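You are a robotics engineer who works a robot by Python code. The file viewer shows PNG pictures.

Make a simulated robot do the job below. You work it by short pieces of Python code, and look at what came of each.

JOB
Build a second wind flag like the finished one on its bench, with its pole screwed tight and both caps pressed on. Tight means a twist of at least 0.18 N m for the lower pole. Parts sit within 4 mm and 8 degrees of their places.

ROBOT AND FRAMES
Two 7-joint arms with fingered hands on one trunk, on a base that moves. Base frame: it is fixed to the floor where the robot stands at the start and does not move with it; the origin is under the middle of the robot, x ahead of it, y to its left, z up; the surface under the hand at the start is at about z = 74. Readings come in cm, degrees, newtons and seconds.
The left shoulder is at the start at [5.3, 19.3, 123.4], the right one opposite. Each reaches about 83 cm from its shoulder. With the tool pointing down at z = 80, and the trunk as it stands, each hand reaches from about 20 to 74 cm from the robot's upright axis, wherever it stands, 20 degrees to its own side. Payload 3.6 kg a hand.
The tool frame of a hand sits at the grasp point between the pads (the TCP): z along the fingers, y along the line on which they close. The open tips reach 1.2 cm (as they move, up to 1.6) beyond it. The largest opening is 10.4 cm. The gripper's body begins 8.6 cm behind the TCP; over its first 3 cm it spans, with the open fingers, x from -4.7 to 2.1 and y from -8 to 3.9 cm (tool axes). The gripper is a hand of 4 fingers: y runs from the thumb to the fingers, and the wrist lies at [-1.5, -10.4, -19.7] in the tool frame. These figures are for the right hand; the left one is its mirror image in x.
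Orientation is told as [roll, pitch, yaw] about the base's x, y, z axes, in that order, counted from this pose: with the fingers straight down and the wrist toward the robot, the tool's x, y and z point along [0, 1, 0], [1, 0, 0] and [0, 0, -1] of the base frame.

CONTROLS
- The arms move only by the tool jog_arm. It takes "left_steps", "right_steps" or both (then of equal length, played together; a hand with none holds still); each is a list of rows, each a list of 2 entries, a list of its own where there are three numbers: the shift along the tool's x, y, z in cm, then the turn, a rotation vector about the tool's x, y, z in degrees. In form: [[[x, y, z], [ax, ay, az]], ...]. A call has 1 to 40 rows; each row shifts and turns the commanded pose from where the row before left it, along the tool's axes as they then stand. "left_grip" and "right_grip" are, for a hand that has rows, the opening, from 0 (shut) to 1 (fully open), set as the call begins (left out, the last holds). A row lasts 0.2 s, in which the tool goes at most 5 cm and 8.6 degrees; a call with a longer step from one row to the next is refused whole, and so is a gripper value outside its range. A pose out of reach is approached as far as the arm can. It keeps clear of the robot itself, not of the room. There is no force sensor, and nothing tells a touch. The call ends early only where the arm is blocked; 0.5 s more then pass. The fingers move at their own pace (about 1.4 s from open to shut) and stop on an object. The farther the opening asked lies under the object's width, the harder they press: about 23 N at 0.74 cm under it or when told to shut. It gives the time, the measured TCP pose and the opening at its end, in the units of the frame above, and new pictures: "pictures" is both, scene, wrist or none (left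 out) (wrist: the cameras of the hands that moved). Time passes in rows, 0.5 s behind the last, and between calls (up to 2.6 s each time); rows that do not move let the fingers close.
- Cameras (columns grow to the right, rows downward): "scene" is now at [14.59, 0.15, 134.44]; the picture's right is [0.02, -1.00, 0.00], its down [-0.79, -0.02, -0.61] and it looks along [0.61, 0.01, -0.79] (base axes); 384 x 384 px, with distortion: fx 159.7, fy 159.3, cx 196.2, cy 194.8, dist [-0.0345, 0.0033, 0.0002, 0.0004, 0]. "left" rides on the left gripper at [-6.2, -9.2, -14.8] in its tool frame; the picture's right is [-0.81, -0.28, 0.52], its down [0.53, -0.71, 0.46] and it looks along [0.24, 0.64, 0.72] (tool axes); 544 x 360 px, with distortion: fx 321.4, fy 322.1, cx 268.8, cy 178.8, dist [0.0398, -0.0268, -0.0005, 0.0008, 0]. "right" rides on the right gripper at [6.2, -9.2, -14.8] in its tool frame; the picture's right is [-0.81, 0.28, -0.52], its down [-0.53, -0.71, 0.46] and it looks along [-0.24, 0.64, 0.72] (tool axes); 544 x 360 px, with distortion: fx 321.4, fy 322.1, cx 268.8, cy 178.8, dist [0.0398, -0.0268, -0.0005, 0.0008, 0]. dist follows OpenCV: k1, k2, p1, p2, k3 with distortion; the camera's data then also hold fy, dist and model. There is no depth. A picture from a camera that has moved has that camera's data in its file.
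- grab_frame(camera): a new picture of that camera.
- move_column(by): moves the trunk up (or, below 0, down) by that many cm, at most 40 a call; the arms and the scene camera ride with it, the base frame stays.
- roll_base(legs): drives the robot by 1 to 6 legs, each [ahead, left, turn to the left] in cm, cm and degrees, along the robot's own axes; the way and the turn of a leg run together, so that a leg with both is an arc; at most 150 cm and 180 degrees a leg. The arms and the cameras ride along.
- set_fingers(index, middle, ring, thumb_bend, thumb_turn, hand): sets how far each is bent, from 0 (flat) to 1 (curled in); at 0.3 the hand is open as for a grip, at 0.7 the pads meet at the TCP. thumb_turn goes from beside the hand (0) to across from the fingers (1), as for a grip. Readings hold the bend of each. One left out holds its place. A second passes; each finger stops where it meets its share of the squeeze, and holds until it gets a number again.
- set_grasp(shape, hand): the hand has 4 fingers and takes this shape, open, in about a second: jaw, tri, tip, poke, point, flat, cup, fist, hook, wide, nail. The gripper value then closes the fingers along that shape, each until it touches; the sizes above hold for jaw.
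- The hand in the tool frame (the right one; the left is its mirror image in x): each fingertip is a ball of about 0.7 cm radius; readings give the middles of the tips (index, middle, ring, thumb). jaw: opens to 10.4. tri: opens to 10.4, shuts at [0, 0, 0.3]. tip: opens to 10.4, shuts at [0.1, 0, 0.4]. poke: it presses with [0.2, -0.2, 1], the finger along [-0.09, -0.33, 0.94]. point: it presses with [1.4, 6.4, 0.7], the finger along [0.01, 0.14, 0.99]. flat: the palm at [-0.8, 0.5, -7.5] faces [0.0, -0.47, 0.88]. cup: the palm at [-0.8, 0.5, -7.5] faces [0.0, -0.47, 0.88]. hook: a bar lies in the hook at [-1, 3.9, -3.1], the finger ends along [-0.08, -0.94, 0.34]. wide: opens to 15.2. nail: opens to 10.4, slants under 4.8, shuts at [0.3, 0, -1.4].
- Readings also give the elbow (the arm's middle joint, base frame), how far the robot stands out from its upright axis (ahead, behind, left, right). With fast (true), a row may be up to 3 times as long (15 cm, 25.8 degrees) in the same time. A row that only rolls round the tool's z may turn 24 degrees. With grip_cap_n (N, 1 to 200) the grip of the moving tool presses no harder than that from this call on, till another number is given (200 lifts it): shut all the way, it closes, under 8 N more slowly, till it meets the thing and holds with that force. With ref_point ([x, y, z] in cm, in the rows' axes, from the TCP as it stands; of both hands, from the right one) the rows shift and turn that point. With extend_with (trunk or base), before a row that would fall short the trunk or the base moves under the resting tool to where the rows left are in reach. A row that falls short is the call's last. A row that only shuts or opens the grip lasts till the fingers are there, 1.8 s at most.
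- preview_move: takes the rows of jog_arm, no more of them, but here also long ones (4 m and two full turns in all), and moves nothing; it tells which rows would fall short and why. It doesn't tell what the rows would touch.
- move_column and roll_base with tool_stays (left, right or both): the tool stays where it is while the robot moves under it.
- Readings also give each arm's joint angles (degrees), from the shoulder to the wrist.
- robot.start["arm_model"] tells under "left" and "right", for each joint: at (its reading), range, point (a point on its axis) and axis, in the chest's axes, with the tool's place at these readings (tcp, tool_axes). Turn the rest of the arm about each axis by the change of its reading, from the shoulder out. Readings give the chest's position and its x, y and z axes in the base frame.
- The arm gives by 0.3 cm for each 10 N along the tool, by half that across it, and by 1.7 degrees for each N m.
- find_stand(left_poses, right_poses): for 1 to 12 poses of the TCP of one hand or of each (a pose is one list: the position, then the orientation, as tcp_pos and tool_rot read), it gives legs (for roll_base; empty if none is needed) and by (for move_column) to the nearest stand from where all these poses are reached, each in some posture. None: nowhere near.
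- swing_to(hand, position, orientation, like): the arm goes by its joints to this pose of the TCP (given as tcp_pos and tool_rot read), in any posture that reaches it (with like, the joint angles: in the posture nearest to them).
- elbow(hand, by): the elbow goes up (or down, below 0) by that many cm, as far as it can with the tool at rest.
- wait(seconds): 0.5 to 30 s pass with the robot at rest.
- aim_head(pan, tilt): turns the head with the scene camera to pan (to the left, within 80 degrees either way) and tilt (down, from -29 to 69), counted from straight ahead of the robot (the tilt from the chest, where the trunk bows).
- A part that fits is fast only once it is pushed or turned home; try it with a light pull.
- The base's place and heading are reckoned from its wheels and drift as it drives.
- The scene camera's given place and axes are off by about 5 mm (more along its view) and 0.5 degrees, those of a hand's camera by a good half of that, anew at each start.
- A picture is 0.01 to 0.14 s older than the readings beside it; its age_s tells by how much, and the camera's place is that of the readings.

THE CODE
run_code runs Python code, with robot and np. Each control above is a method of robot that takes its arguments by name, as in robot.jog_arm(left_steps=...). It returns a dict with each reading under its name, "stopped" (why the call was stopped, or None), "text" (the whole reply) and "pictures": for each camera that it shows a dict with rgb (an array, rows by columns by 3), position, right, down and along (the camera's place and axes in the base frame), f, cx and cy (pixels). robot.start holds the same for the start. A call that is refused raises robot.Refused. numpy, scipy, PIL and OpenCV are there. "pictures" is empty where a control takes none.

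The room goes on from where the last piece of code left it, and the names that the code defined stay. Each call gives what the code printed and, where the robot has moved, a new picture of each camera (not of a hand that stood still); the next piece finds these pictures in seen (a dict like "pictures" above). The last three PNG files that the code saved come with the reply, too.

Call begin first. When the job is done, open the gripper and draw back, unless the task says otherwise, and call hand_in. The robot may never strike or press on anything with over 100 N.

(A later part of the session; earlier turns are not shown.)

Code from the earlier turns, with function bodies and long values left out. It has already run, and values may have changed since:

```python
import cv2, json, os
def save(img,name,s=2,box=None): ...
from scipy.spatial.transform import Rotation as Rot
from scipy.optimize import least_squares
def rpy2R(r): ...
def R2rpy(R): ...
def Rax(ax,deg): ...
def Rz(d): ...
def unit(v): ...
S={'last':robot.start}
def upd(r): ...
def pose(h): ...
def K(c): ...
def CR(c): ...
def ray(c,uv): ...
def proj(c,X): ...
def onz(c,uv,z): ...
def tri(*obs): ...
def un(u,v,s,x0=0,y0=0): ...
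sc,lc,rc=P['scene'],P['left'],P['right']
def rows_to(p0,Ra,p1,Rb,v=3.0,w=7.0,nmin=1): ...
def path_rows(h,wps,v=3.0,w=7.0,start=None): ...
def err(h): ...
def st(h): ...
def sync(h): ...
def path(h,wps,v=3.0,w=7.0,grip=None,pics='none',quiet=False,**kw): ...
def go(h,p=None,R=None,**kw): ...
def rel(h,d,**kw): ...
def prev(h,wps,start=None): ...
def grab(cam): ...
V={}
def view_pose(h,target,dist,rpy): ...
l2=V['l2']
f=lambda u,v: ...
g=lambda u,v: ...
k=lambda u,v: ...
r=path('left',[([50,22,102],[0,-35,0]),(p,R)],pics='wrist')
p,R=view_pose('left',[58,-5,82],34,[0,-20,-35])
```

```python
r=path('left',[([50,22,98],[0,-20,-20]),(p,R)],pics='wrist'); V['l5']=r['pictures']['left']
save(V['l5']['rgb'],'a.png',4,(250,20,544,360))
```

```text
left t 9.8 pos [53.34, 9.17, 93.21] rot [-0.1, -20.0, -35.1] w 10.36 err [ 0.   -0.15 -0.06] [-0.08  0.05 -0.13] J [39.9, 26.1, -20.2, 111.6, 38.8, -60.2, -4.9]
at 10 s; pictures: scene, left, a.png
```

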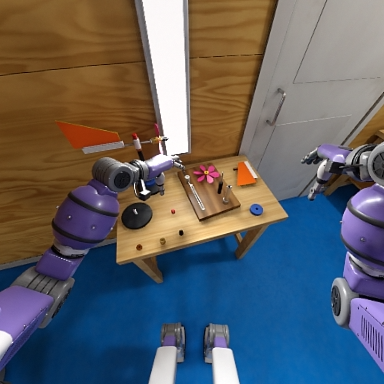

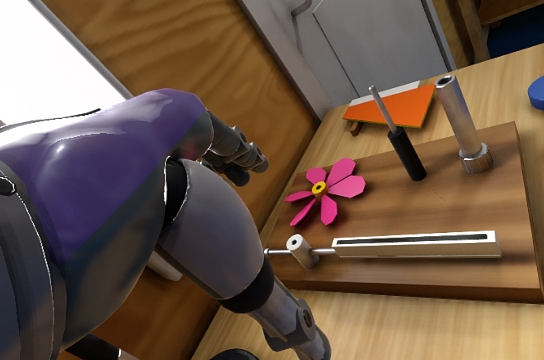

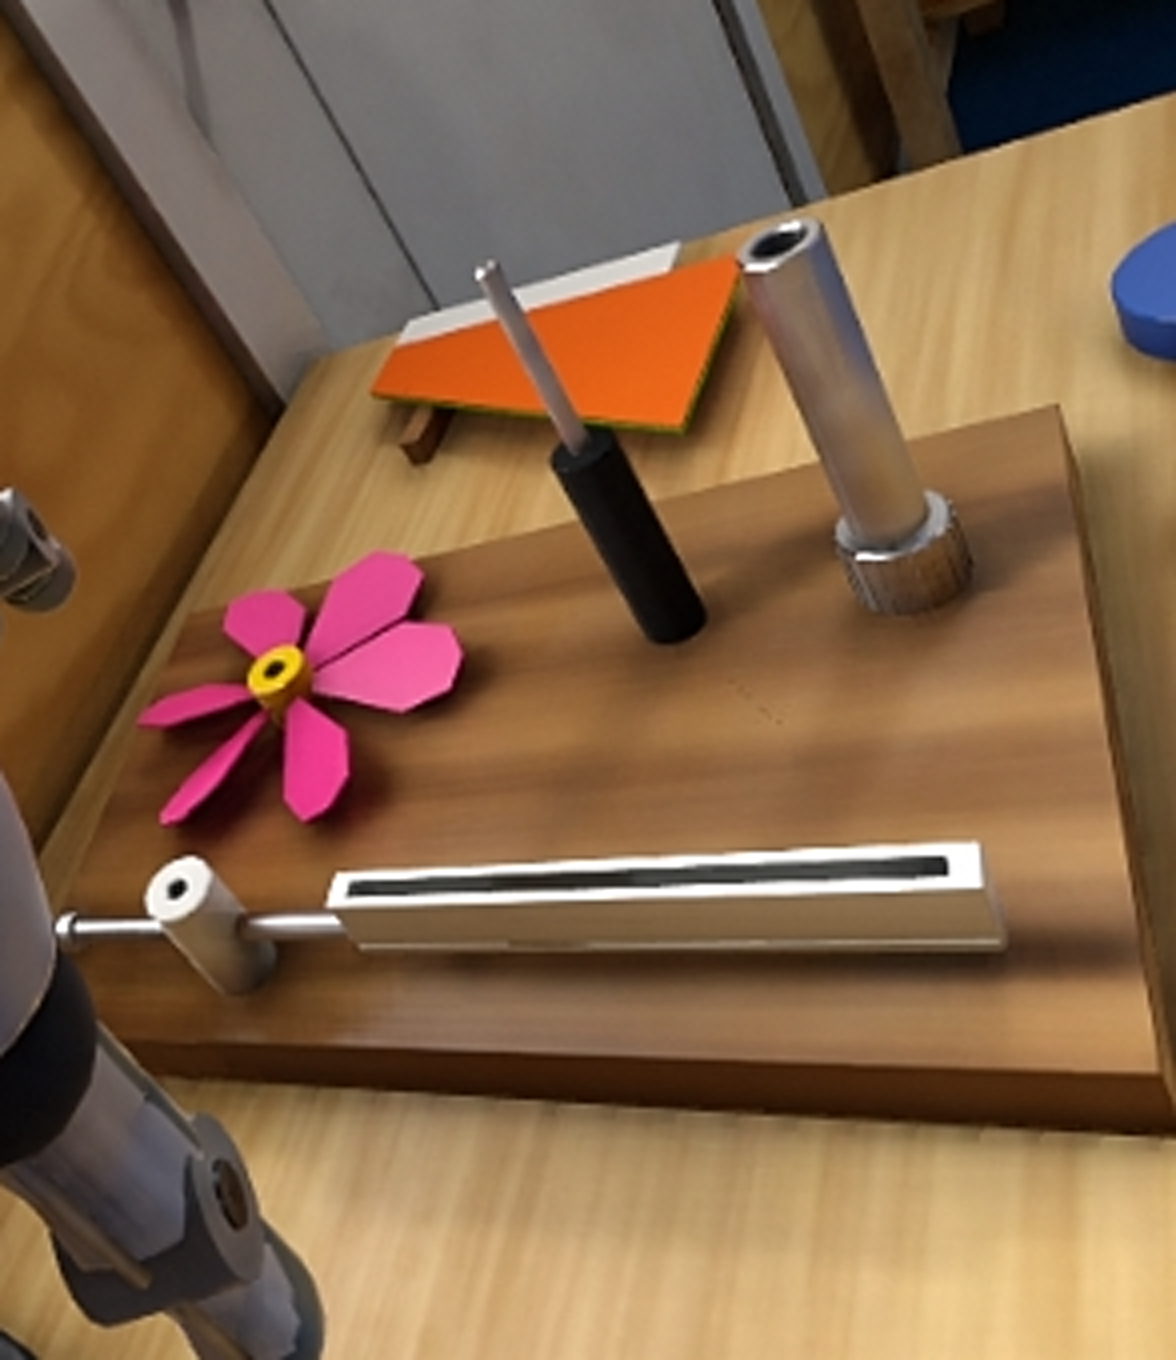

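```python
l4,l5,r1,s1=V['l4'],V['l5'],V['r1'],V['s1']
f=lambda u,v:un(u,v,4,250,20)
h_=lambda u,v:un(u,v,4,0,40)
g7=lambda u,v:un(u,v,7,110,130)
print('stud top',tri((l4,f(756,1131)),(lc,k(862,586))))
print('stud bot',tri((l4,f(828,1238)),(lc,k(880,607))))
print('hub top',tri((l4,f(1067,36)),(l5,f(177,888)),(lc,k(1049,120)),(rc,k(422,140))))
print('rotor',tri((l5,f(274,669)),(lc,k(1153,7)),(rc,k(585,217)),(r1,h_(19,182))))
print('pin top',tri((l5,f(486,268)),(rc,k(716,268)),(r1,h_(46,208))))
print('pin bot',tri((l5,f(582,450)),(rc,k(653,341)),(r1,h_(30,377))))
print('lower top',tri((l5,f(778,244)),(r1,h_(17,461)),(s1,g7(834,396))))
print('blue',tri((r1,h_(454,959)),(s1,g7(1027,551))))
print('tail A',tri((l5,f(372,391)),(r1,h_(618,319)),(s1,g7(897,228))))
print('tail B',tri((l5,f(686,427)),(r1,h_(401,553)),(s1,g7(892,389))))
print('tail C',tri((l5,f(746,254)),(r1,h_(686,614)),(s1,g7(1025,368))))
print('tab 1',tri((l5,f(681,243)),(r1,h_(736,569)),(s1,g7(1034,333))))
print('tab 2',tri((l5,f(408,319)),(r1,h_(732,350)),(s1,g7(960,217))))
print('shaft tip',tri((l4,f(683,152)),(lc,k(903,112)),(rc,k(427,37))))
print('board corner',tri((l4,f(724,264)),(lc,k(916,174))), tri((l4,f(748,321)),(lc,k(922,195))))
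r=path('left',[([48,18,100],[0,-20,-15]),([42,26,102],[0,-15,0])])
r=go('right',[42,-26,102],[0,-15,0])
```

```text
stud top (array([49.01, 25.72, 79.52]), array([0.01, 0.01]))
stud bot (array([48.8 , 25.79, 76.83]), array([0.08, 0.08]))
hub top (array([66.5 ,  5.16, 80.92]), array([0.19, 0.18, 0.05, 0.18]))
rotor (array([71.55, -3.85, 79.1 ]), array([0.15, 0.26, 0.18, 0.16]))
pin top (array([60.75, -9.66, 89.8 ]), array([0.18, 0.11, 0.13]))
pin bot (array([60.83, -9.73, 83.82]), array([0.17, 0.15, 0.03]))
lower top (array([ 55.35, -11.94,  87.52]), array([0.15, 0.28, 0.36]))
blue (array([ 53.63, -26.02,  74.22]), array([0.01, 0.01]))
tail A (array([ 82.36, -21.63,  76.27]), array([0.15, 0.26, 0.38]))
tail B (array([ 65.65, -18.85,  76.2 ]), array([0.19, 0.28, 0.27]))
tail C (array([ 68.34, -28.77,  75.9 ]), array([0.12, 0.34, 0.42]))
tab 1 (array([ 71.66, -30.1 ,  75.96]), array([0.1 , 0.29, 0.37]))
tab 2 (array([ 83.81, -26.73,  76.39]), array([0.11, 0.32, 0.36]))
shaft tip (array([76.16,  9.53, 79.46]), array([0.1 , 0.1 , 0.06]))
board corner (array([73.9 , 10.7 , 76.61]), array([0.02, 0.02])) (array([74.23, 10.7 , 74.32]), array([0.1, 0.1]))
left t 12.0 pos [42.62, 25.41, 101.69] rot [0.0, -15.1, -1.6] w 10.36 err [ 0.62 -0.59 -0.31] [-0.  -0.1 -1.6] J [23.3, 35.3, 8.0, 143.8, 29.3, -89.4, 22.6]
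right t 13.0 pos [42.57, -26.68, 102.32] rot [0.0, -14.2, -1.4] w 10.4 err [ 0.57 -0.68  0.32] [ 0.01  0.8  -1.4 ] J [27.8, 23.1, 13.4, 143.8, 25.0, -99.1, 11.8]
at 13 s; pictures: scene, right, left
```

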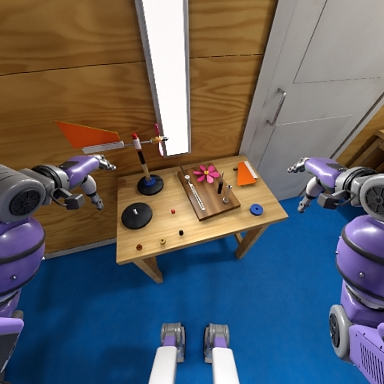

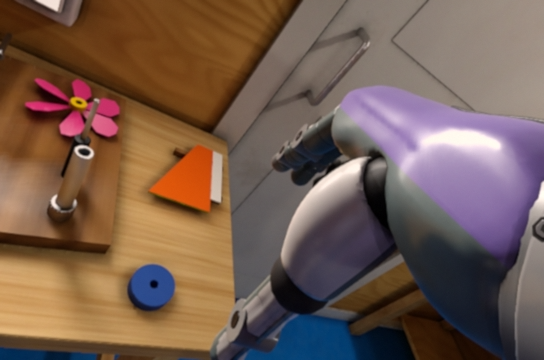

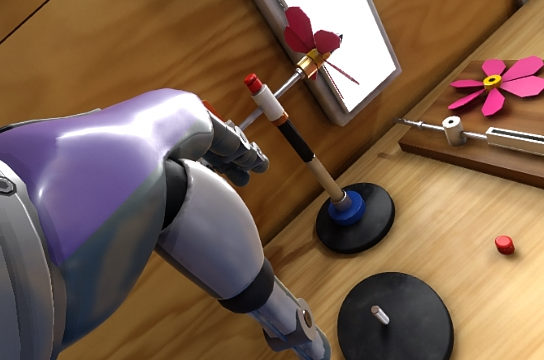

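```python
sync('left');sync('right')
r=upd(robot.roll_base(legs=[[1,8,17]]))
print(r['text'])
sync('left');sync('right')
```

```text
clock: 14.7
left_tcp_pos: [33.5, 44.58, 101.57]
left_tool_rot: [-0.1, -15.2, 15.1]
left_gripper_width: 10.36
left_shape: jaw
left_bend: [0.3, 0.3, 0.3, 0.3, 0.97]
left_fingertips: [[-0.6, 5.78, 0.35], [1.1, 5.86, 0.42], [2.84, 5.96, -0.01], [0.05, -5.86, 0.21]]
left_joint angles: [23.2, 35.2, 8.1, 143.7, 29.3, -89.2, 22.5]
left_elbow: [-2.39, 46.58, 98.46]
right_tcp_pos: [48.27, -5.35, 102.41]
right_tool_rot: [0.2, -14.2, 15.3]
right_gripper_width: 10.4
right_shape: jaw
right_bend: [0.3, 0.3, 0.3, 0.3, 0.97]
right_fingertips: [[0.69, 5.75, 0.24], [-1.12, 5.94, 0.41], [-2.83, 5.93, -0.08], [-0.01, -5.9, 0.2]]
right_joint angles: [27.8, 23.1, 13.4, 143.8, 25.0, -99.2, 11.9]
right_elbow: [19.65, -19.55, 95.55]
trunk travel left (down, up): [-46.2, 7.4]
robot x, y, heading: [-0.07, 8.08, 16.6]
stands out: [49.7, 26.0, 45.1, 38.8]
chest position: [3.15, 8.99, 124.16]
chest axes: [[0.8909, 0.2653, -0.3686], [-0.2856, 0.9583, -0.0005], [0.3531, 0.1057, 0.9296]]
head pan, tilt: [1.1, 52.5]
at 15 s; pictures: scene, right, left
```

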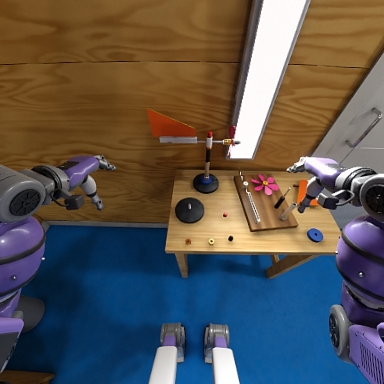

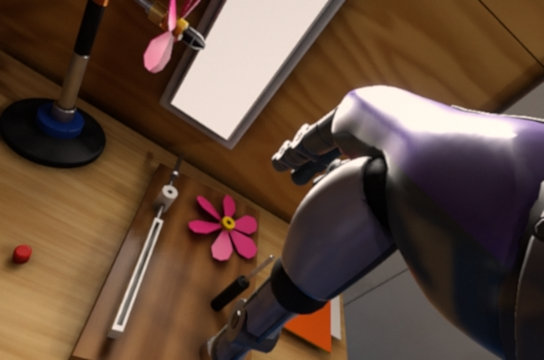

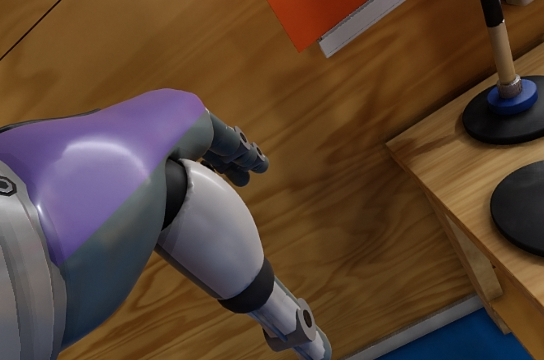

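```python
WF={'R':Rz(-16.6),'t':np.array([0,8.,0])}
def toW(X): return WF['R']@(np.array(X,float)-WF['t'])
def toB(X): return WF['R'].T@np.array(X,float)+WF['t']
def pose(h):
    r=S['last']; return toW(r[h+'_tcp_pos']), WF['R']@rpy2R(r[h+'_tool_rot'])
CAL={n:np.zeros(6) for n in('left','right','scene')}
def recal(c):
    d=CAL[c['name']]; R=c['R_raw']@Rot.from_rotvec(np.radians(d[3:])).as_matrix()
    c['position']=c['p_raw']+c['R_raw']@d[:3]; c['right'],c['down'],c['along']=R.T; return c
def camW(c,name):
    o=dict(c); o['name']=name; o['p_raw']=toW(c['position']); o['R_raw']=WF['R']@CR(c)
    o['tcp']={h:pose(h) for h in('left','right')}
    o['tips']={h:np.array(S['last'][h+'_fingertips']) for h in('left','right')}
    return recal(o)
def grab(name):
    r=robot.grab_frame(camera=name)
    if 'left_tcp_pos' in r: S['last']=r
    return camW(r['pictures'][name],name)
def st(h):
    r=S['last']; e=err(h); p,R=pose(h)
    print(h[0],'t',r['clock'],'p',p,'rpy',R2rpy(R).round(1),'w',r[h+'_gripper_width'],'err',e[0],e[1].round(1),'J',np.round(r[h+'_joint angles']).astype(int))
sync('left');sync('right')
for n,X in dict(stud=[49,25.7,79.5],orange=[35.3,22,75],brass=[37.8,13.4,75.5],black=[41.8,7,75],red=[51,10.7,76],hub=[66.5,5.2,81],rotor=[71.5,-3.8,79],pin=[60.7,-9.7,90],low=[55.4,-12,87.5],blue=[53,-25.5,75],model=[66.3,23.3,102.6],mtail=[59.7,43.3,100],mnose=[69.3,12.2,99]).items(): print(n,toW(X))
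go('right',[48,-36,102],[0,-10,0])
views=[([47,-2,75],32,[0,0,-20]),([45,-4,75],28,[0,10,-45]),([46,0,76],28,[0,-20,-35]),([47,-6,75],30,[15,5,-10]),([46,-4,75],30,[-20,0,-60]),([47,-4,75],34,[0,15,10])]
for t,d,o in views:
    p,R=view_pose('left',t,d,o); print(p)
```

```text
stud [52.01  2.96 79.5 ]
orange [37.83  3.33 75.  ]
brass [37.77 -5.62 75.5 ]
black [ 39.77 -12.9   75.  ]
red [ 49.65 -11.98  76.  ]
hub [ 62.93 -21.68  81.  ]
rotor [ 65.15 -31.73  79.  ]
pin [ 53.11 -34.3   90.  ]
low [ 47.38 -34.99  87.5 ]
blue [ 41.22 -47.25  75.  ]
model [ 67.91  -4.28 102.6 ]
mtail [ 67.3   16.77 100.  ]
mnose [ 67.61 -15.77  99.  ]
r t 15.9 p [ 48.02 -36.15 101.95] rpy [ -0.1 -10.    0.1] w 10.4 err [ 0.02 -0.15 -0.05] [-0.1 -0.   0.1] J [ 36  32  20 121  37 -94   1]
[43.95  8.57 87.97]
[49.07  4.03 85.14]
[44.77 11.3  83.38]
[43.69  0.18 88.54]
[53.67  6.78 82.57]
[42.08  4.33 91.13]
at 16 s; pictures: scene, right
```

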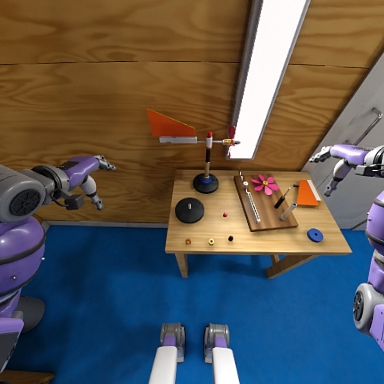

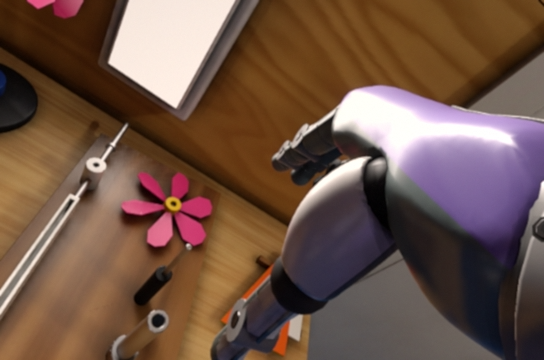

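```python
AM=robot.start['arm_model']
def chest():
    r=S['last']; return toW(r['chest position']), WF['R']@np.array(r['chest axes']).T
def fk(h,q,ch=None,full=False):
    m=AM[h]; R=np.eye(3);t=np.zeros(3);pts=[]
    for a,p,q0,qq in zip(m['axis'],m['point'],m['at'],q):
        p=np.array(p); pts.append(R@p+t)
        Rj=Rax(a,qq-q0); t=t+R@(p-Rj@p); R=R@Rj
    cp,cR=ch or chest()
    P_=cp+cR@(R@np.array(m['tcp'])+t); R_=cR@R@np.array(m['tool_axes']).T
    if full: return P_,R_,np.array([cp+cR@x for x in pts])
    return P_,R_
def ik(h,p,R,q0=None,ch=None,wq=0.004):
    if np.shape(R)==(3,): R=rpy2R(R)
    q0=np.array(S['last'][h+'_joint angles'] if q0 is None else q0,float); rg=np.array(AM[h]['range'])
    ch=ch or chest()
    def f(q):
        a,A=fk(h,q,ch); return np.r_[a-p,np.degrees(Rot.from_matrix(A@R.T).as_rotvec())*0.5,(q-q0)*wq]
    s=least_squares(f,np.clip(q0,rg[:,0]+2.1,rg[:,1]-2.1),bounds=(rg[:,0]+2,rg[:,1]-2))
    return s.x,np.linalg.norm(s.fun[:6])
for h in('left','right'):
    a,A=fk(h,S['last'][h+'_joint angles']); print(a-pose(h)[0],R2rpy(A)-R2rpy(pose(h)[1]))
views=[([47,-2,75],33,[0,0,-20]),([45,-4,75],31,[0,10,-45]),([46,-2,76],34,[0,-20,-35]),([47,-6,75],31,[15,5,-10]),([46,-4,75],36,[-15,0,-60]),([47,-4,75],34,[0,15,5])]
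for t,d,o in views:
    p,R=view_pose('left',t,d,o); q,e=ik('left',p,R); print(p,q.round(0),round(e,2))
```

```text
[ 0.02  0.04 -0.02] [-0.04  0.08 -0.  ]
[0.02 0.   0.04] [ 0.04 -0.05 -0.1 ]
[43.52  8.81 88.84] [ 33.  19. -25. 125.  16. -88.  15.] 0.0
[48.54  4.91 87.96] [ 50.  12. -28. 100.  31. -92. -10.] 0.0
[41.34 12.32 87.27] [ 11.  33. -13. 127.  36. -49.  -7.] 0.0
[43.26  0.11 89.43] [  44.    2.  -46.  112.  -12. -107.   25.] 0.0
[53.18  9.89 88.49] [ 58.  12. -11.  75.  54. -93. -40.] 0.01
[42.83  4.72 91.13] [  52.   15.  -41.  116.   17. -113.   51.] 0.01
at 16 s; pictures: none, as the robot has not moved
```

```python
LV=[]
go('left',[46,20,98],[0,-10,-10],quiet=True)
for t,d,o in views:
    p,R=view_pose('left',t,d,o); go('left',p,R); LV.append(grab('left'))
def sheet(imgs,name,cols=3,s=1):
    h,w=imgs[0].shape[:2]; rows=-(-len(imgs)//cols); M=np.zeros((rows*h,cols*w,3),np.uint8)
    for i,m in enumerate(imgs): M[i//cols*h:i//cols*h+h,i%cols*w:i%cols*w+w]=m
    save(M,name,s)
sheet([c['rgb'][:,244:] for c in LV],'a.png',3,1.6)
```

```text
l t 18.3 p [43.65  8.81 88.95] rpy [  0.    0.3 -20. ] w 10.36 err [ 0.13 -0.01  0.11] [ 0.1  0.3 -0. ] J [ 35  22 -27 124  18 -88  18]
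l t 19.6 p [48.61  4.87 88.11] rpy [  0.2  10.3 -44.9] w 10.36 err [ 0.06 -0.04  0.15] [0.4 0.1 0.1] J [ 53  17 -34 100  36 -89  -4]
l t 21.1 p [41.25 12.41 87.3 ] rpy [  0.1 -20.1 -35. ] w 10.36 err [-0.09  0.09  0.03] [ 0.  -0.1  0. ] J [ 12  34 -13 128  36 -48  -5]
l t 22.7 p [43.21  0.16 89.53] rpy [15.   5.  -9.8] w 10.36 err [-0.05  0.05  0.1 ] [-0.   0.   0.2] J [  42   -1  -43  112  -16 -106   21]
l t 25.0 p [53.1   9.94 88.77] rpy [-15.    0.2 -60.1] w 10.36 err [-0.08  0.06  0.28] [ 0.2  0.1 -0.1] J [ 60  18 -20  75  62 -88 -36]
l t 27.5 p [42.75  4.81 91.03] rpy [ 0.1 14.8  5.4] w 10.36 err [-0.07  0.08 -0.1 ] [ 0.1 -0.2  0.4] J [  50   12  -38  116   13 -114   47]
at 27 s; pictures: scene, left, a.png
```

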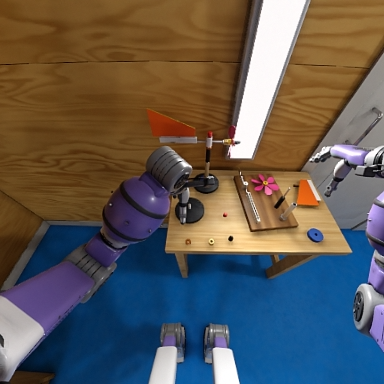

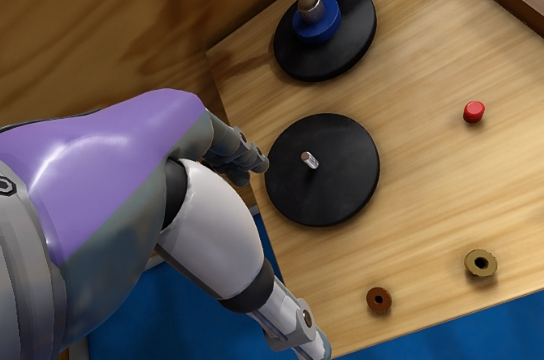

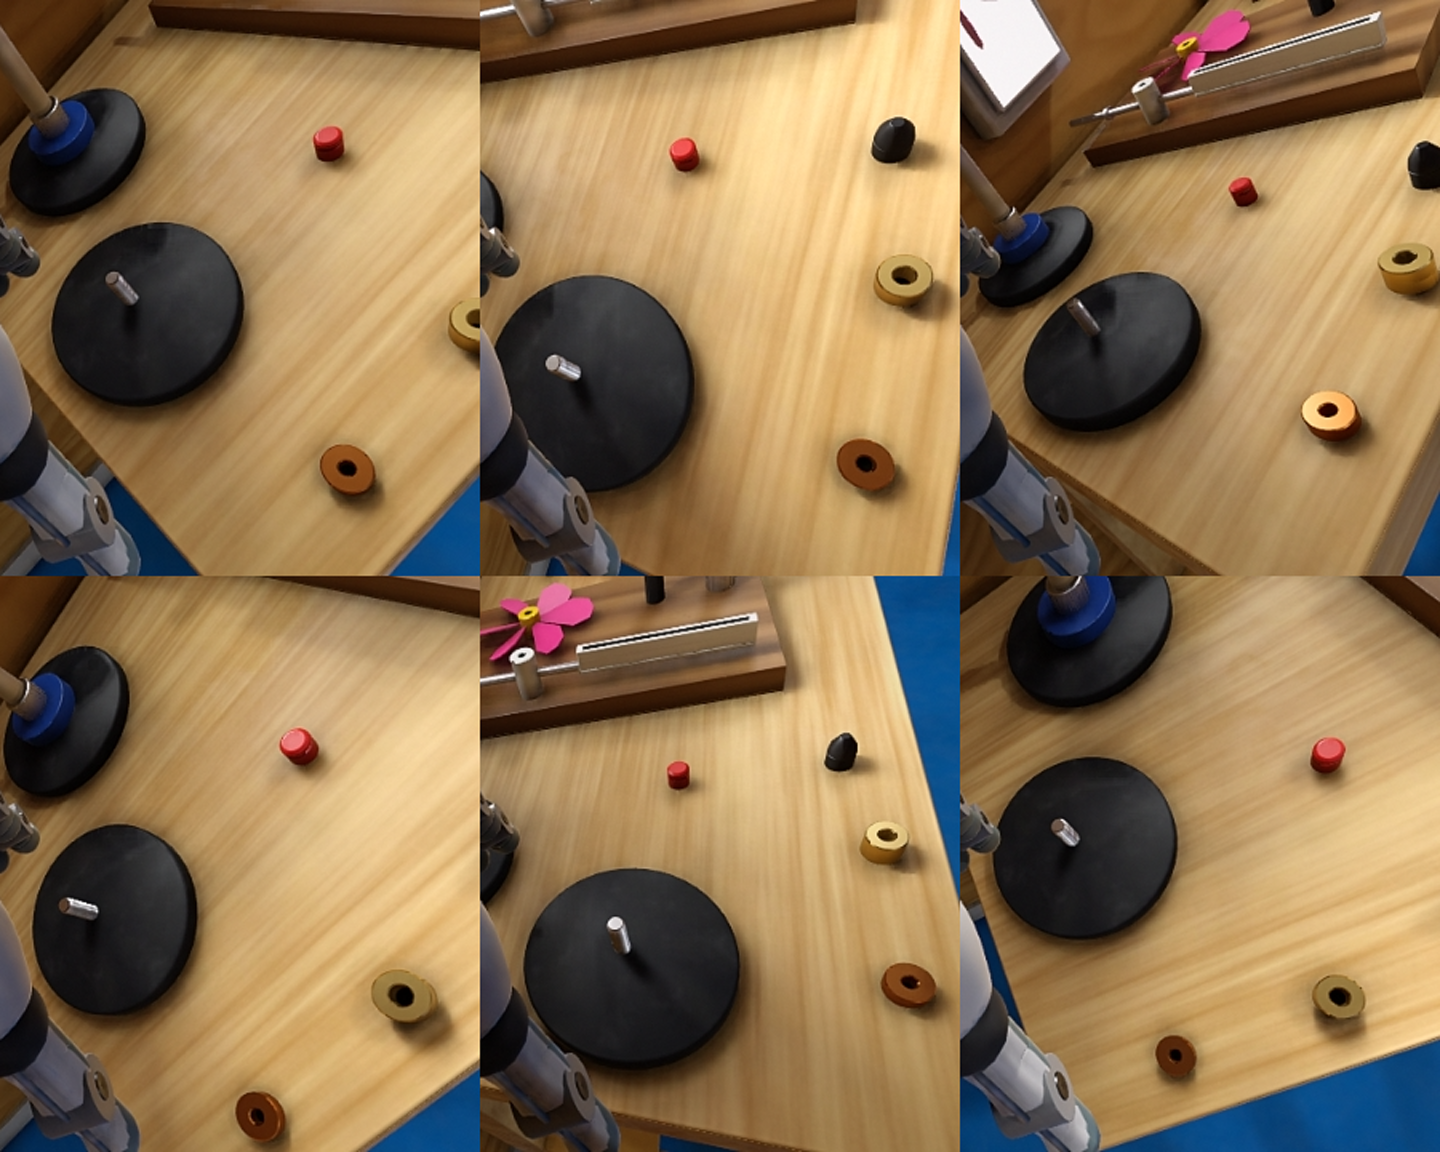

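```python
def patch(c,uv,half,z):
    M=np.array([[1/z,0,uv[0]-half],[0,1/z,uv[1]-half]],float); n=int(2*half*z)
    return cv2.warpAffine(c['rgb'],M,(n,n),flags=cv2.INTER_CUBIC|cv2.WARP_INVERSE_MAP)
def sm(i,u,v): return np.array(un(u-(i%3)*480,v-(i//3)*576,1.6,244,0))
G={'orange':{0:(347,468),1:(865,463),2:(1327,410),3:(257,1116),4:(909,983),5:(1175,1055)},
   'brass':{1:(904,275),2:(1406,258),3:(401,995),4:(886,833),5:(1339,997)},
   'red':{0:(328,143),1:(684,154),2:(1243,191),3:(299,746),4:(678,775),5:(1327,754)},
   'stud':{0:(113,278),1:(553,362),2:(1074,304),3:(66,906),4:(615,923),5:(1059,825)}}
OB={n:{i:sm(i,*uv) for i,uv in d.items()} for n,d in G.items()}
ims=[]
for n in G:
    for i in range(6):
        if i in OB[n]:
            m=patch(LV[i],OB[n][i],20,6); cv2.drawMarker(m,(120,120),(0,255,0),cv2.MARKER_CROSS,10,1)
        else: m=np.zeros((240,240,3),np.uint8)
        ims.append(m)
sheet(ims,'a.png',6,1)
```

```text
at 27 s; pictures: a.png
```

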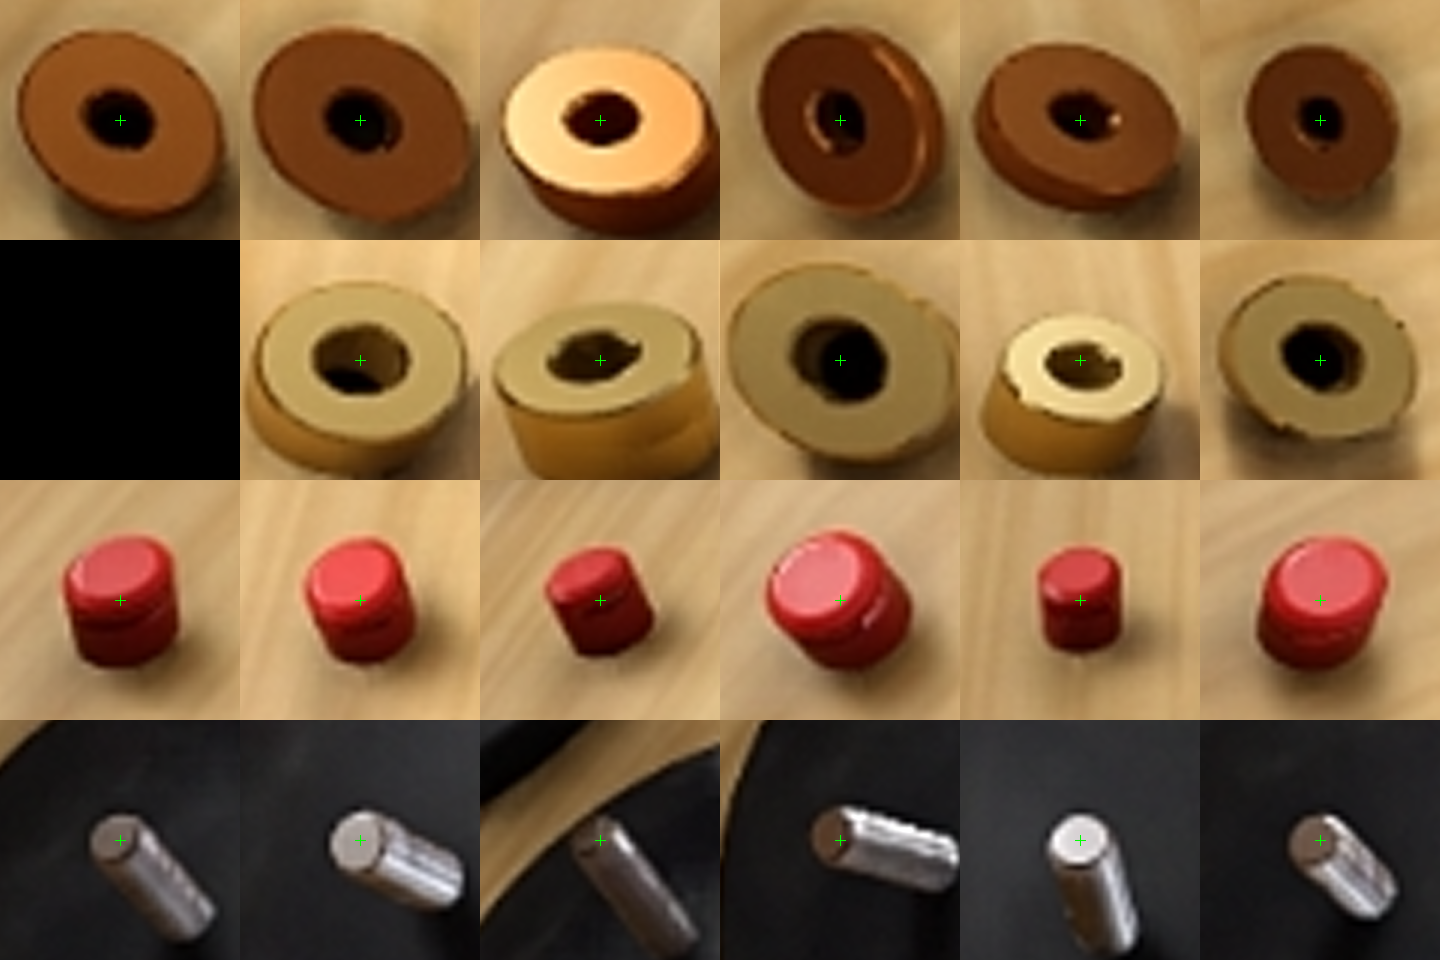

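```python
corr={'orange':{0:(-1,-1),1:(2,0),2:(1,-2),3:(-5,0),4:(3,-3),5:(-3,2)},'brass':{1:(1,-1),2:(-4,-2),3:(-1,0),4:(4,5),5:(1,-2)},
'red':{0:(1,1),1:(0,0),2:(0,1),3:(0,0),4:(0,-1),5:(2,2)},'stud':{0:(-3,-1),1:(-3,0),2:(-1,-4),3:(-4,-5),4:(0,-1),5:(-3,0)}}
OBS=[]
for n in OB:
    for i in OB[n]: OBS.append((LV[i],n,OB[n][i]+np.array(corr[n][i])/6))
PT={}
for n in OB:
    PT[n],e=tri(*[(c,uv) for c,m,uv in OBS if m==n]); print(n,PT[n],e)
path('left',[([45,15,98],[0,0,0]),([46,30,100],[0,-10,0])])
rviews=[([45,-3,75],34,[0,0,20]),([45,-3,75],32,[0,10,45]),([45,-3,76],36,[0,-20,35]),([44,-2,75],33,[-15,5,15]),([46,-4,75],36,[15,0,60]),([45,-4,75],35,[0,10,0])]
for t,d,o in rviews:
    p,R=view_pose('right',t,d,o); q,e=ik('right',p,R); print(p,q.round(0),round(e,2))
```

```text
orange [37.81  3.18 74.84] [0.05 0.03 0.11 0.07 0.07 0.08]
brass [37.76 -5.85 75.5 ] [0.04 0.07 0.08 0.03 0.08]
red [ 50.   -12.25  74.75] [0.05 0.05 0.08 0.07 0.02 0.04]
stud [52.26  3.12 79.02] [0.06 0.07 0.1  0.09 0.04 0.04]
l t 30.1 p [45.93 30.16 99.87] rpy [ -0.1 -10.1  -0. ] w 10.36 err [-0.07  0.16 -0.13] [-0.1 -0.1 -0. ] J [ 27  46   6 131  37 -83  25]
[ 41.09 -14.06  89.7 ] [ 24.  18. -11. 131.  20. -91.   4.] 0.0
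[ 48.37 -12.2   88.9 ] [ 46.  16. -16. 104.  35. -97. -19.] 0.0
[ 39.19 -18.33  88.56] [  4.  18.  11. 130.  52. -64. -32.] 0.0
[39.93 -8.35 91.23] [  35.   11.  -35.  130.   -7. -109.   12.] 0.0
[ 53.18 -17.89  88.49] [  58.   15.   -0.   71.   53. -100.  -50.] 0.01
[ 39.88 -13.14  91.71] [  33.   12.  -17.  131.    7. -112.   22.] 0.0
at 30 s; pictures: scene, left
```

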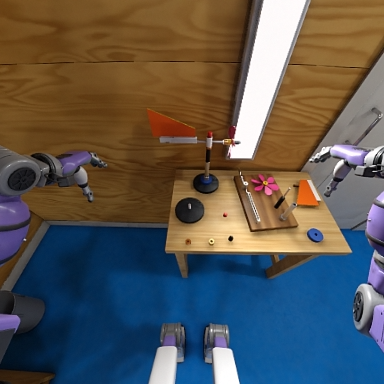

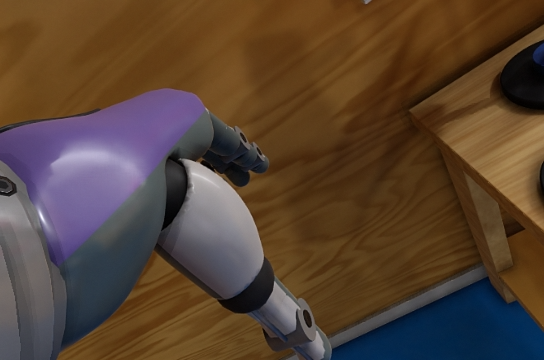

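```python
RV=[]
go('right',[45,-20,100],[0,0,15],quiet=True)
for t,d,o in rviews:
    p,R=view_pose('right',t,d,o); go('right',p,R); RV.append(grab('right'))
ims=[]
for n in G:
    for c in RV:
        m=patch(c,proj(c,PT[n]),20,6); cv2.drawMarker(m,(120,120),(0,255,0),cv2.MARKER_CROSS,10,1); ims.append(m)
sheet(ims,'a.png',6,1)
```

```text
r t 33.2 p [ 40.94 -14.18  89.56] rpy [ 0.1  0.  19.7] w 10.4 err [-0.16 -0.12 -0.14] [ 0.1  0.  -0.3] J [ 26  27 -16 132  24 -87  14]
r t 34.4 p [ 48.26 -12.29  88.8 ] rpy [-0.1 10.3 45. ] w 10.4 err [-0.11 -0.09 -0.1 ] [-0.3  0.1  0. ] J [ 50  25 -26 104  42 -90 -11]
r t 36.0 p [ 39.28 -18.6   88.44] rpy [ -0.3 -19.7  35. ] w 10.4 err [ 0.09 -0.27 -0.12] [-0.4  0.1 -0.1] J [  2  34   3 130  51 -50 -19]
r t 37.7 p [39.96 -8.44 91.06] rpy [-15.5   5.3  14.9] w 10.4 err [ 0.02 -0.08 -0.17] [-0.6  0.2 -0.1] J [  34   10  -34  130   -8 -108   10]
r t 39.7 p [ 52.95 -17.95  88.33] rpy [15.   0.2 59.9] w 10.4 err [-0.23 -0.06 -0.16] [-0.2  0.1 -0.1] J [ 59  22 -11  71  63 -93 -46]
r t 42.0 p [ 39.88 -13.25  91.67] rpy [-0.2 10.  -0.3] w 10.4 err [-0.   -0.12 -0.04] [-0.2  0.  -0.3] J [  35   17  -21  131   11 -111   29]
at 42 s; pictures: scene, right, a.png
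```

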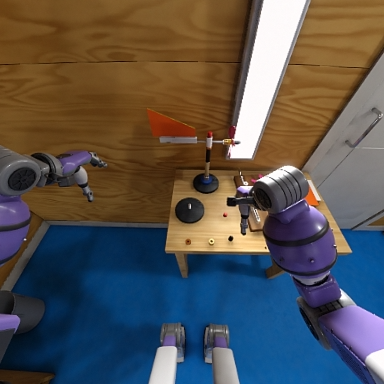

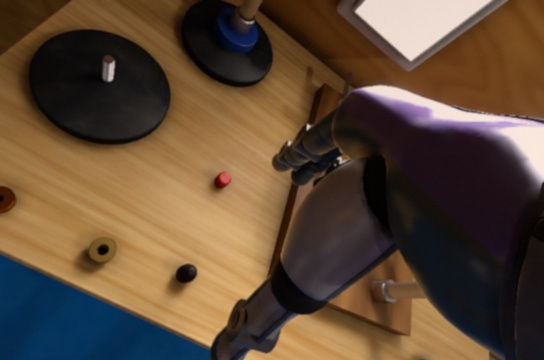

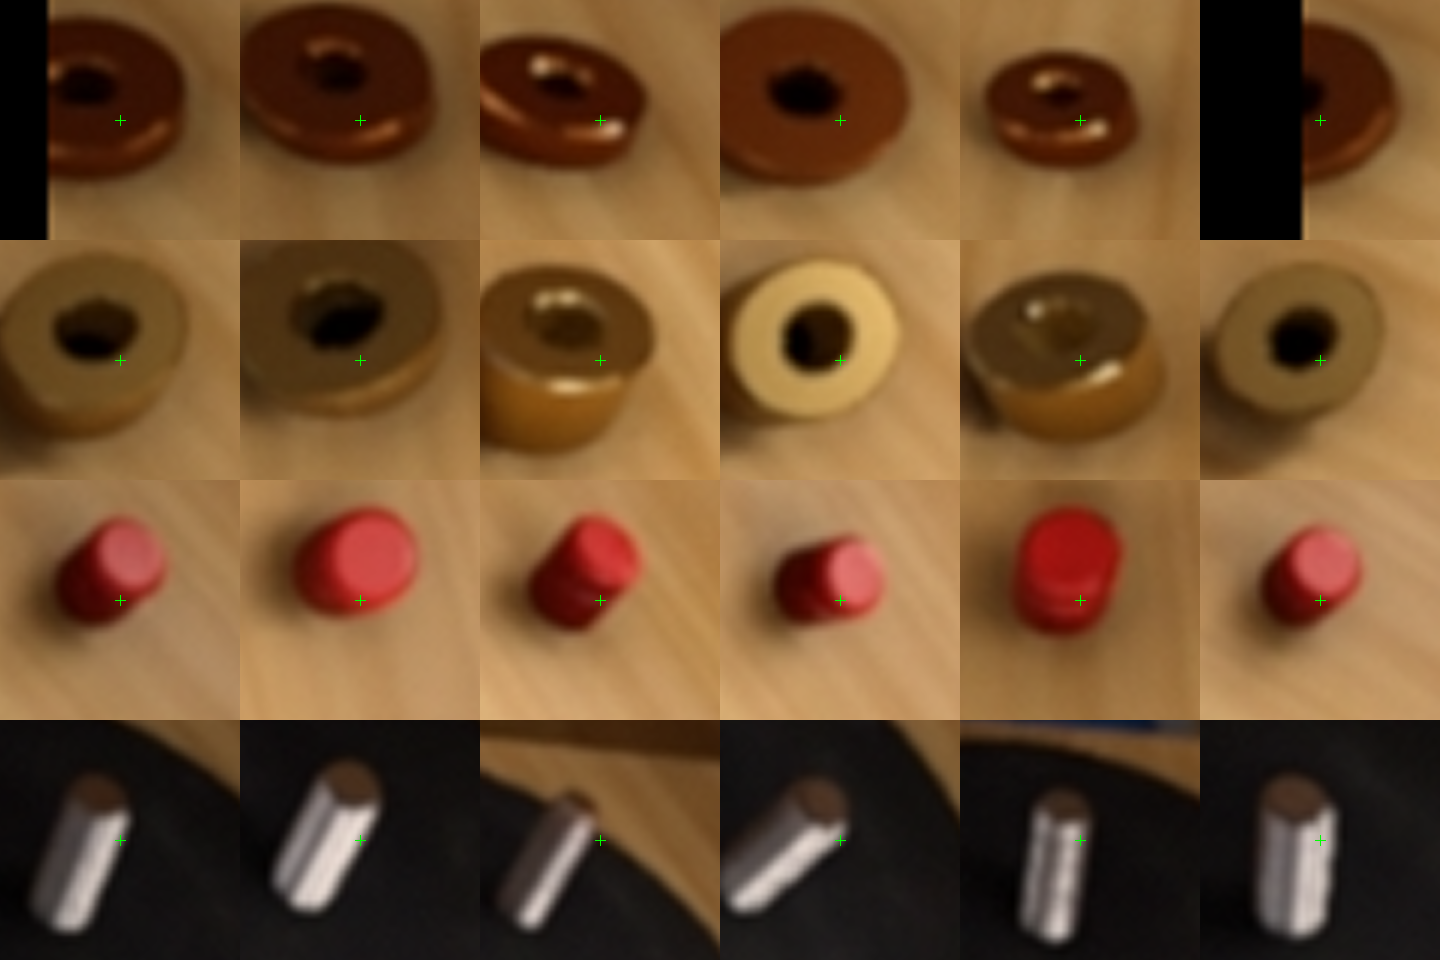

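```python
RP={'orange':[(85,85),(336,67),(560,78),(805,92),(1058,90),None],
'brass':[(96,329),(337,313),(564,320),(817,338),(1059,324),(1302,338)],
'red':[(110,572),(356,562),(584,572),(829,583),(1067,570),(1311,578)],
'stud':[(100,793),(351,783),(574,803),(819,800),(1063,805),(1297,797)]}
for j,n in enumerate(G):
    for i,c in enumerate(RV):
        if RP[n][i]: OBS.append((c,n,proj(c,PT[n])+(np.array(RP[n][i])-[120+240*i,120+240*j])/6))
def bundle(OBS,PT,sp=0.03,sr=0.08,spx=0.4):
    cams=[]
    for c,_,_ in OBS:
        if not any(c is d for d in cams): cams.append(c)
    names=list(PT); idx=[[c is d for d in cams].index(True) for c,_,_ in OBS]
    def mk(x,i):
        c=cams[i]; d=x[{'left':0,'right':6}[c['name']]:][:6]; e=x[12+3*len(names)+6*i:][:6]
        R=c['R_raw']@Rot.from_rotvec(np.radians(d[3:])).as_matrix(); p=c['p_raw']+c['R_raw']@d[:3]
        t=c['tcp'][c['name']][0]; E=Rot.from_rotvec(np.radians(e[3:])).as_matrix()
        R=E@R; p=t+E@(p-t)+e[:3]
        return dict(c,position=p,right=R[:,0],down=R[:,1],along=R[:,2])
    def f(x):
        cs=[mk(x,i) for i in range(len(cams))]
        r=[(proj(cs[i],x[12+3*names.index(n):][:3])-uv)/spx for (c,n,uv),i in zip(OBS,idx)]
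        e=x[12+3*len(names):].reshape(-1,6)/([sp]*3+[sr]*3)
        return np.r_[np.concatenate(r),x[:12]/([.3]*12),e.ravel()]
    x0=np.r_[np.zeros(12),np.concatenate([PT[n] for n in names]),np.zeros(6*len(cams))]
    s=least_squares(f,x0); x=s.x; sd=np.sqrt(np.diag(np.linalg.inv(s.jac.T@s.jac)))
    print('rms px',np.sqrt(np.mean(s.fun[:2*len(OBS)]**2))*spx,'pose rms',x[12+3*len(names):].reshape(-1,6).std(0))
    print('left',x[:6],sd[:6]);print('right',x[6:12],sd[6:12])
    return x[:6],x[6:12],{n:x[12+3*i:][:3] for i,n in enumerate(names)},sd
a,b,PT2,sd=bundle(OBS,PT); print(PT2,sd[12:24])
```

```text
rms px 0.29713894205192026 pose rms [0.03 0.03 0.02 0.07 0.05 0.04]
left [-0.05  0.22 -0.13  0.15  0.05 -0.13] [0.12 0.1  0.16 0.16 0.16 0.16]
right [-0.11  0.44  0.2  -0.18  0.29  0.1 ] [0.12 0.11 0.17 0.17 0.16 0.17]
{'orange': array([37.69,  3.28, 74.78]), 'brass': array([37.65, -5.76, 75.46]), 'red': array([ 49.93, -12.21,  74.71]), 'stud': array([52.17,  3.28, 79.04])} [0.06 0.05 0.06 0.06 0.05 0.06 0.05 0.06 0.07 0.05 0.05 0.07]
at 42 s; pictures: none, as the robot has not moved
```

```python
CAL['left']=a;CAL['right']=b;PT=PT2
for c in LV+RV: recal(c)
def basis(ax):
    ax=unit(ax); e1=unit(np.cross(ax,[0.3,0.5,0.81] if abs(ax@unit([0.3,0.5,0.81]))<0.9 else [1,0,0])); return e1,np.cross(ax,e1)
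def circ(C,r,ax=(0,0,1),n=48):
    e1,e2=basis(ax); t=np.linspace(0,2*np.pi,n+1)[:,None]; return np.array(C)+r*(np.cos(t)*e1+np.sin(t)*e2)
def cyl(c,C0,C1,r):
    C0=np.array(C0,float);C1=np.array(C1,float); ax=unit(C1-C0); v=c['position']-C0; v=v-ax*(v@ax); D=np.linalg.norm(v); v/=D; s=np.cross(ax,v)
    k_=min(r/D,1); out=[circ(C0,r,ax),circ(C1,r,ax)]
    for sg in(1,-1):
        o=r*(k_*v+sg*np.sqrt(1-k_*k_)*s); out.append(np.array([C0+o,C1+o]))
    return out
def zoom(c,X,half=40,z=6,lines=(),pts=(),grid=0,gain=1.0):
    uv=np.array(X,float) if len(X)==2 else proj(c,X)
    uv=np.round(uv); m=patch(c,uv,half,z)
    if gain!=1: m=(255*(m/255.)**(1/gain)).astype(np.uint8)
    m=np.ascontiguousarray(m)
    for L in lines:
        q=(proj(c,L)-uv+half)*z; cv2.polylines(m,[np.round(q*16).astype(np.int32)],False,(0,255,0),1,cv2.LINE_AA,4)
    for X in pts:
        q=(proj(c,X)-uv+half)*z; cv2.drawMarker(m,tuple(int(round(t)) for t in q),(0,255,255),cv2.MARKER_CROSS,9,1)
    ZL.append((c,uv,half,z)); return m
ZL=[]
def show(ims,name='a.png',cols=None):
    global ZS
    cols=cols or min(len(ims),max(1,1500//ims[0].shape[1])); sheet(ims,name,cols,1)
    ZS[name]=(ZL[-len(ims):],cols,ims[0].shape[0])
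ZS={}
def pk(u,v,name='a.png'):
    L,cols,n=ZS[name]; c,uv,half,z=L[int(v//n)*cols+int(u//n)]
    return c,uv-half+np.array([u%n,v%n])/z
BV=[]
path('right',[([42,-20,102],[0,0,0])],quiet=True)
for t,d,o in [([43,-44,76],34,[0,0,0]),([45,-42,78],32,[0,-15,35])]:
    p,R=view_pose('right',t,d,o); q,e=ik('right',p,R); print(p,q.round(0),round(e,2))
```

```text
[ 35.54 -53.06  90.7 ] [ 16.  33.  48. 101.  50. -89. -31.] 0.01
[ 42.22 -54.79  88.85] [ 39.  42.  42.  58.  68. -94. -81.] 0.01
at 43 s; pictures: scene, right
```

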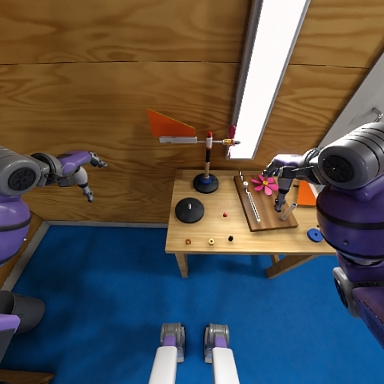

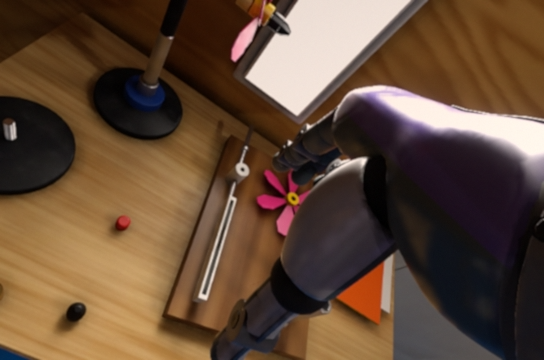

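```python
BV=[grab('right')]
go('right',[40,-48,100],[0,0,0],quiet=True); BV.append(grab('right'))
for t,d,o in [([43,-44,76],34,[0,0,0]),([45,-42,78],32,[0,-15,35])]:
    p,R=view_pose('right',t,d,o); go('right',p,R); BV.append(grab('right'))
sheet([c['rgb'][:,:300] for c in BV[1:]],'a.png',3,1.6)
```

```text
r t 47.1 p [ 35.37 -52.98  90.78] rpy [ 0.   0.2 -0.3] w 10.4 err [-0.18  0.07  0.08] [ 0.   0.2 -0.3] J [  4  42  44 102  60 -77 -22]
r t 48.8 p [ 42.24 -54.72  88.9 ] rpy [ -0.  -14.9  35.1] w 10.4 err [0.01 0.08 0.05] [-0.1  0.1  0.1] J [ 29  50  28  58  88 -82 -78]
at 49 s; pictures: scene, right, a.png
```

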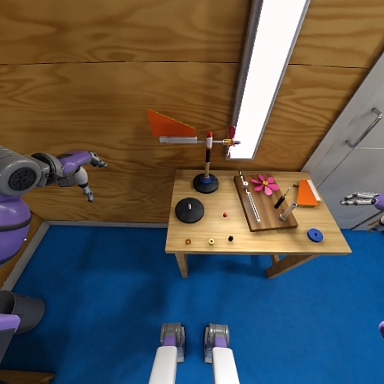

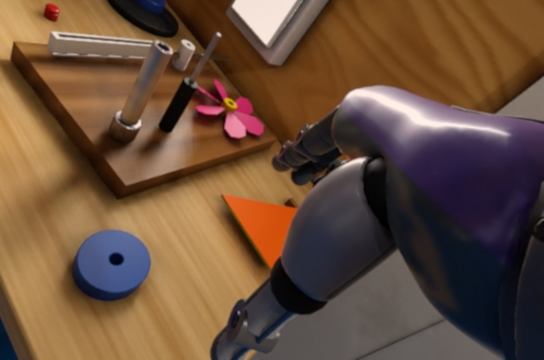

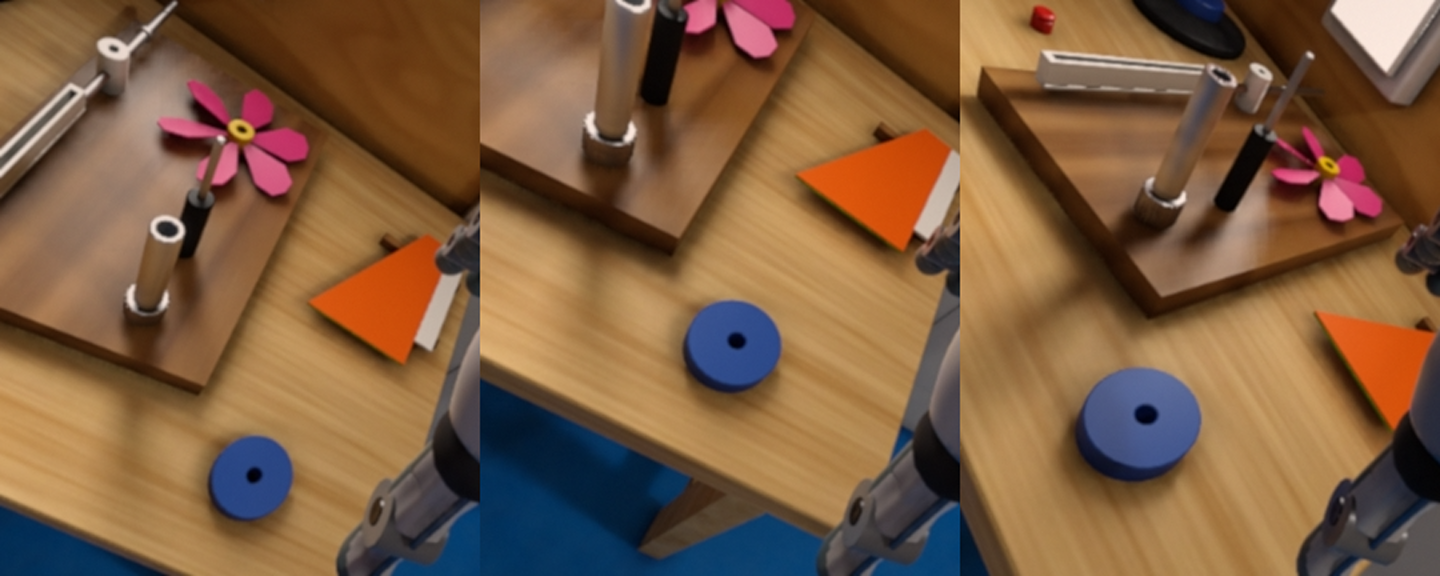

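```python
def sm2(i,u,v): return np.array(un(u-(i%3)*480,v,1.6,0,0))
X,e=tri((BV[1],sm2(0,254,475)),(BV[2],sm2(1,737,340)),(BV[3],sm2(2,1146,413)));print('blue',X,e);PT['blue']=X
X,e=tri((BV[1],sm2(0,167,229)),(BV[3],sm2(2,1218,74)));print('low',X,e);PT['low']=X
X,e=tri((BV[1],sm2(0,220,139)),(BV[3],sm2(2,1309,56)));print('pin',X,e);PT['pin']=X
X,e=tri((BV[1],sm2(0,241,129)),(BV[3],sm2(2,1328,166)),(LV[4],sm(4,529,614)),(LV[2],sm(2,1187,46)));print('rotor',X,e);PT['rotor']=X
X,e=tri((BV[1],sm2(0,113,48)),(BV[3],sm2(2,1260,71)),(LV[4],sm(4,522,655)),(LV[2],sm(2,1145,85)));print('hub',X,e);PT['hub']=X
def V3(X,z): return np.array([X[0],X[1],z],float)
B=PT['blue'];St=PT['stud']
ims=[zoom(c,B,50,4.8,lines=[circ(V3(B,74),2.7),circ(V3(B,75.2),2.7),circ(B,.45)]) for c in BV[1:]]
ims+=[zoom(c,V3(St,76),80,3,lines=[circ(V3(St,74),6.5),circ(V3(St,75.2),6.5)]+cyl(c,V3(St,76.3),St,.4)) for c in (LV[2],LV[4],RV[2])]
show(ims)
```

```text
blue [ 40.99 -48.    75.67] [0.07 0.07 0.12]
low [ 47.41 -35.53  87.27] [0.02 0.02]
pin [ 53.58 -34.79  89.25] [0.09 0.09]
rotor [ 65.78 -32.37  78.29] [0.06 0.05 0.04 0.06]
hub [ 63.4  -22.12  80.25] [0.08 0.05 0.1  0.15]
at 49 s; pictures: a.png
```

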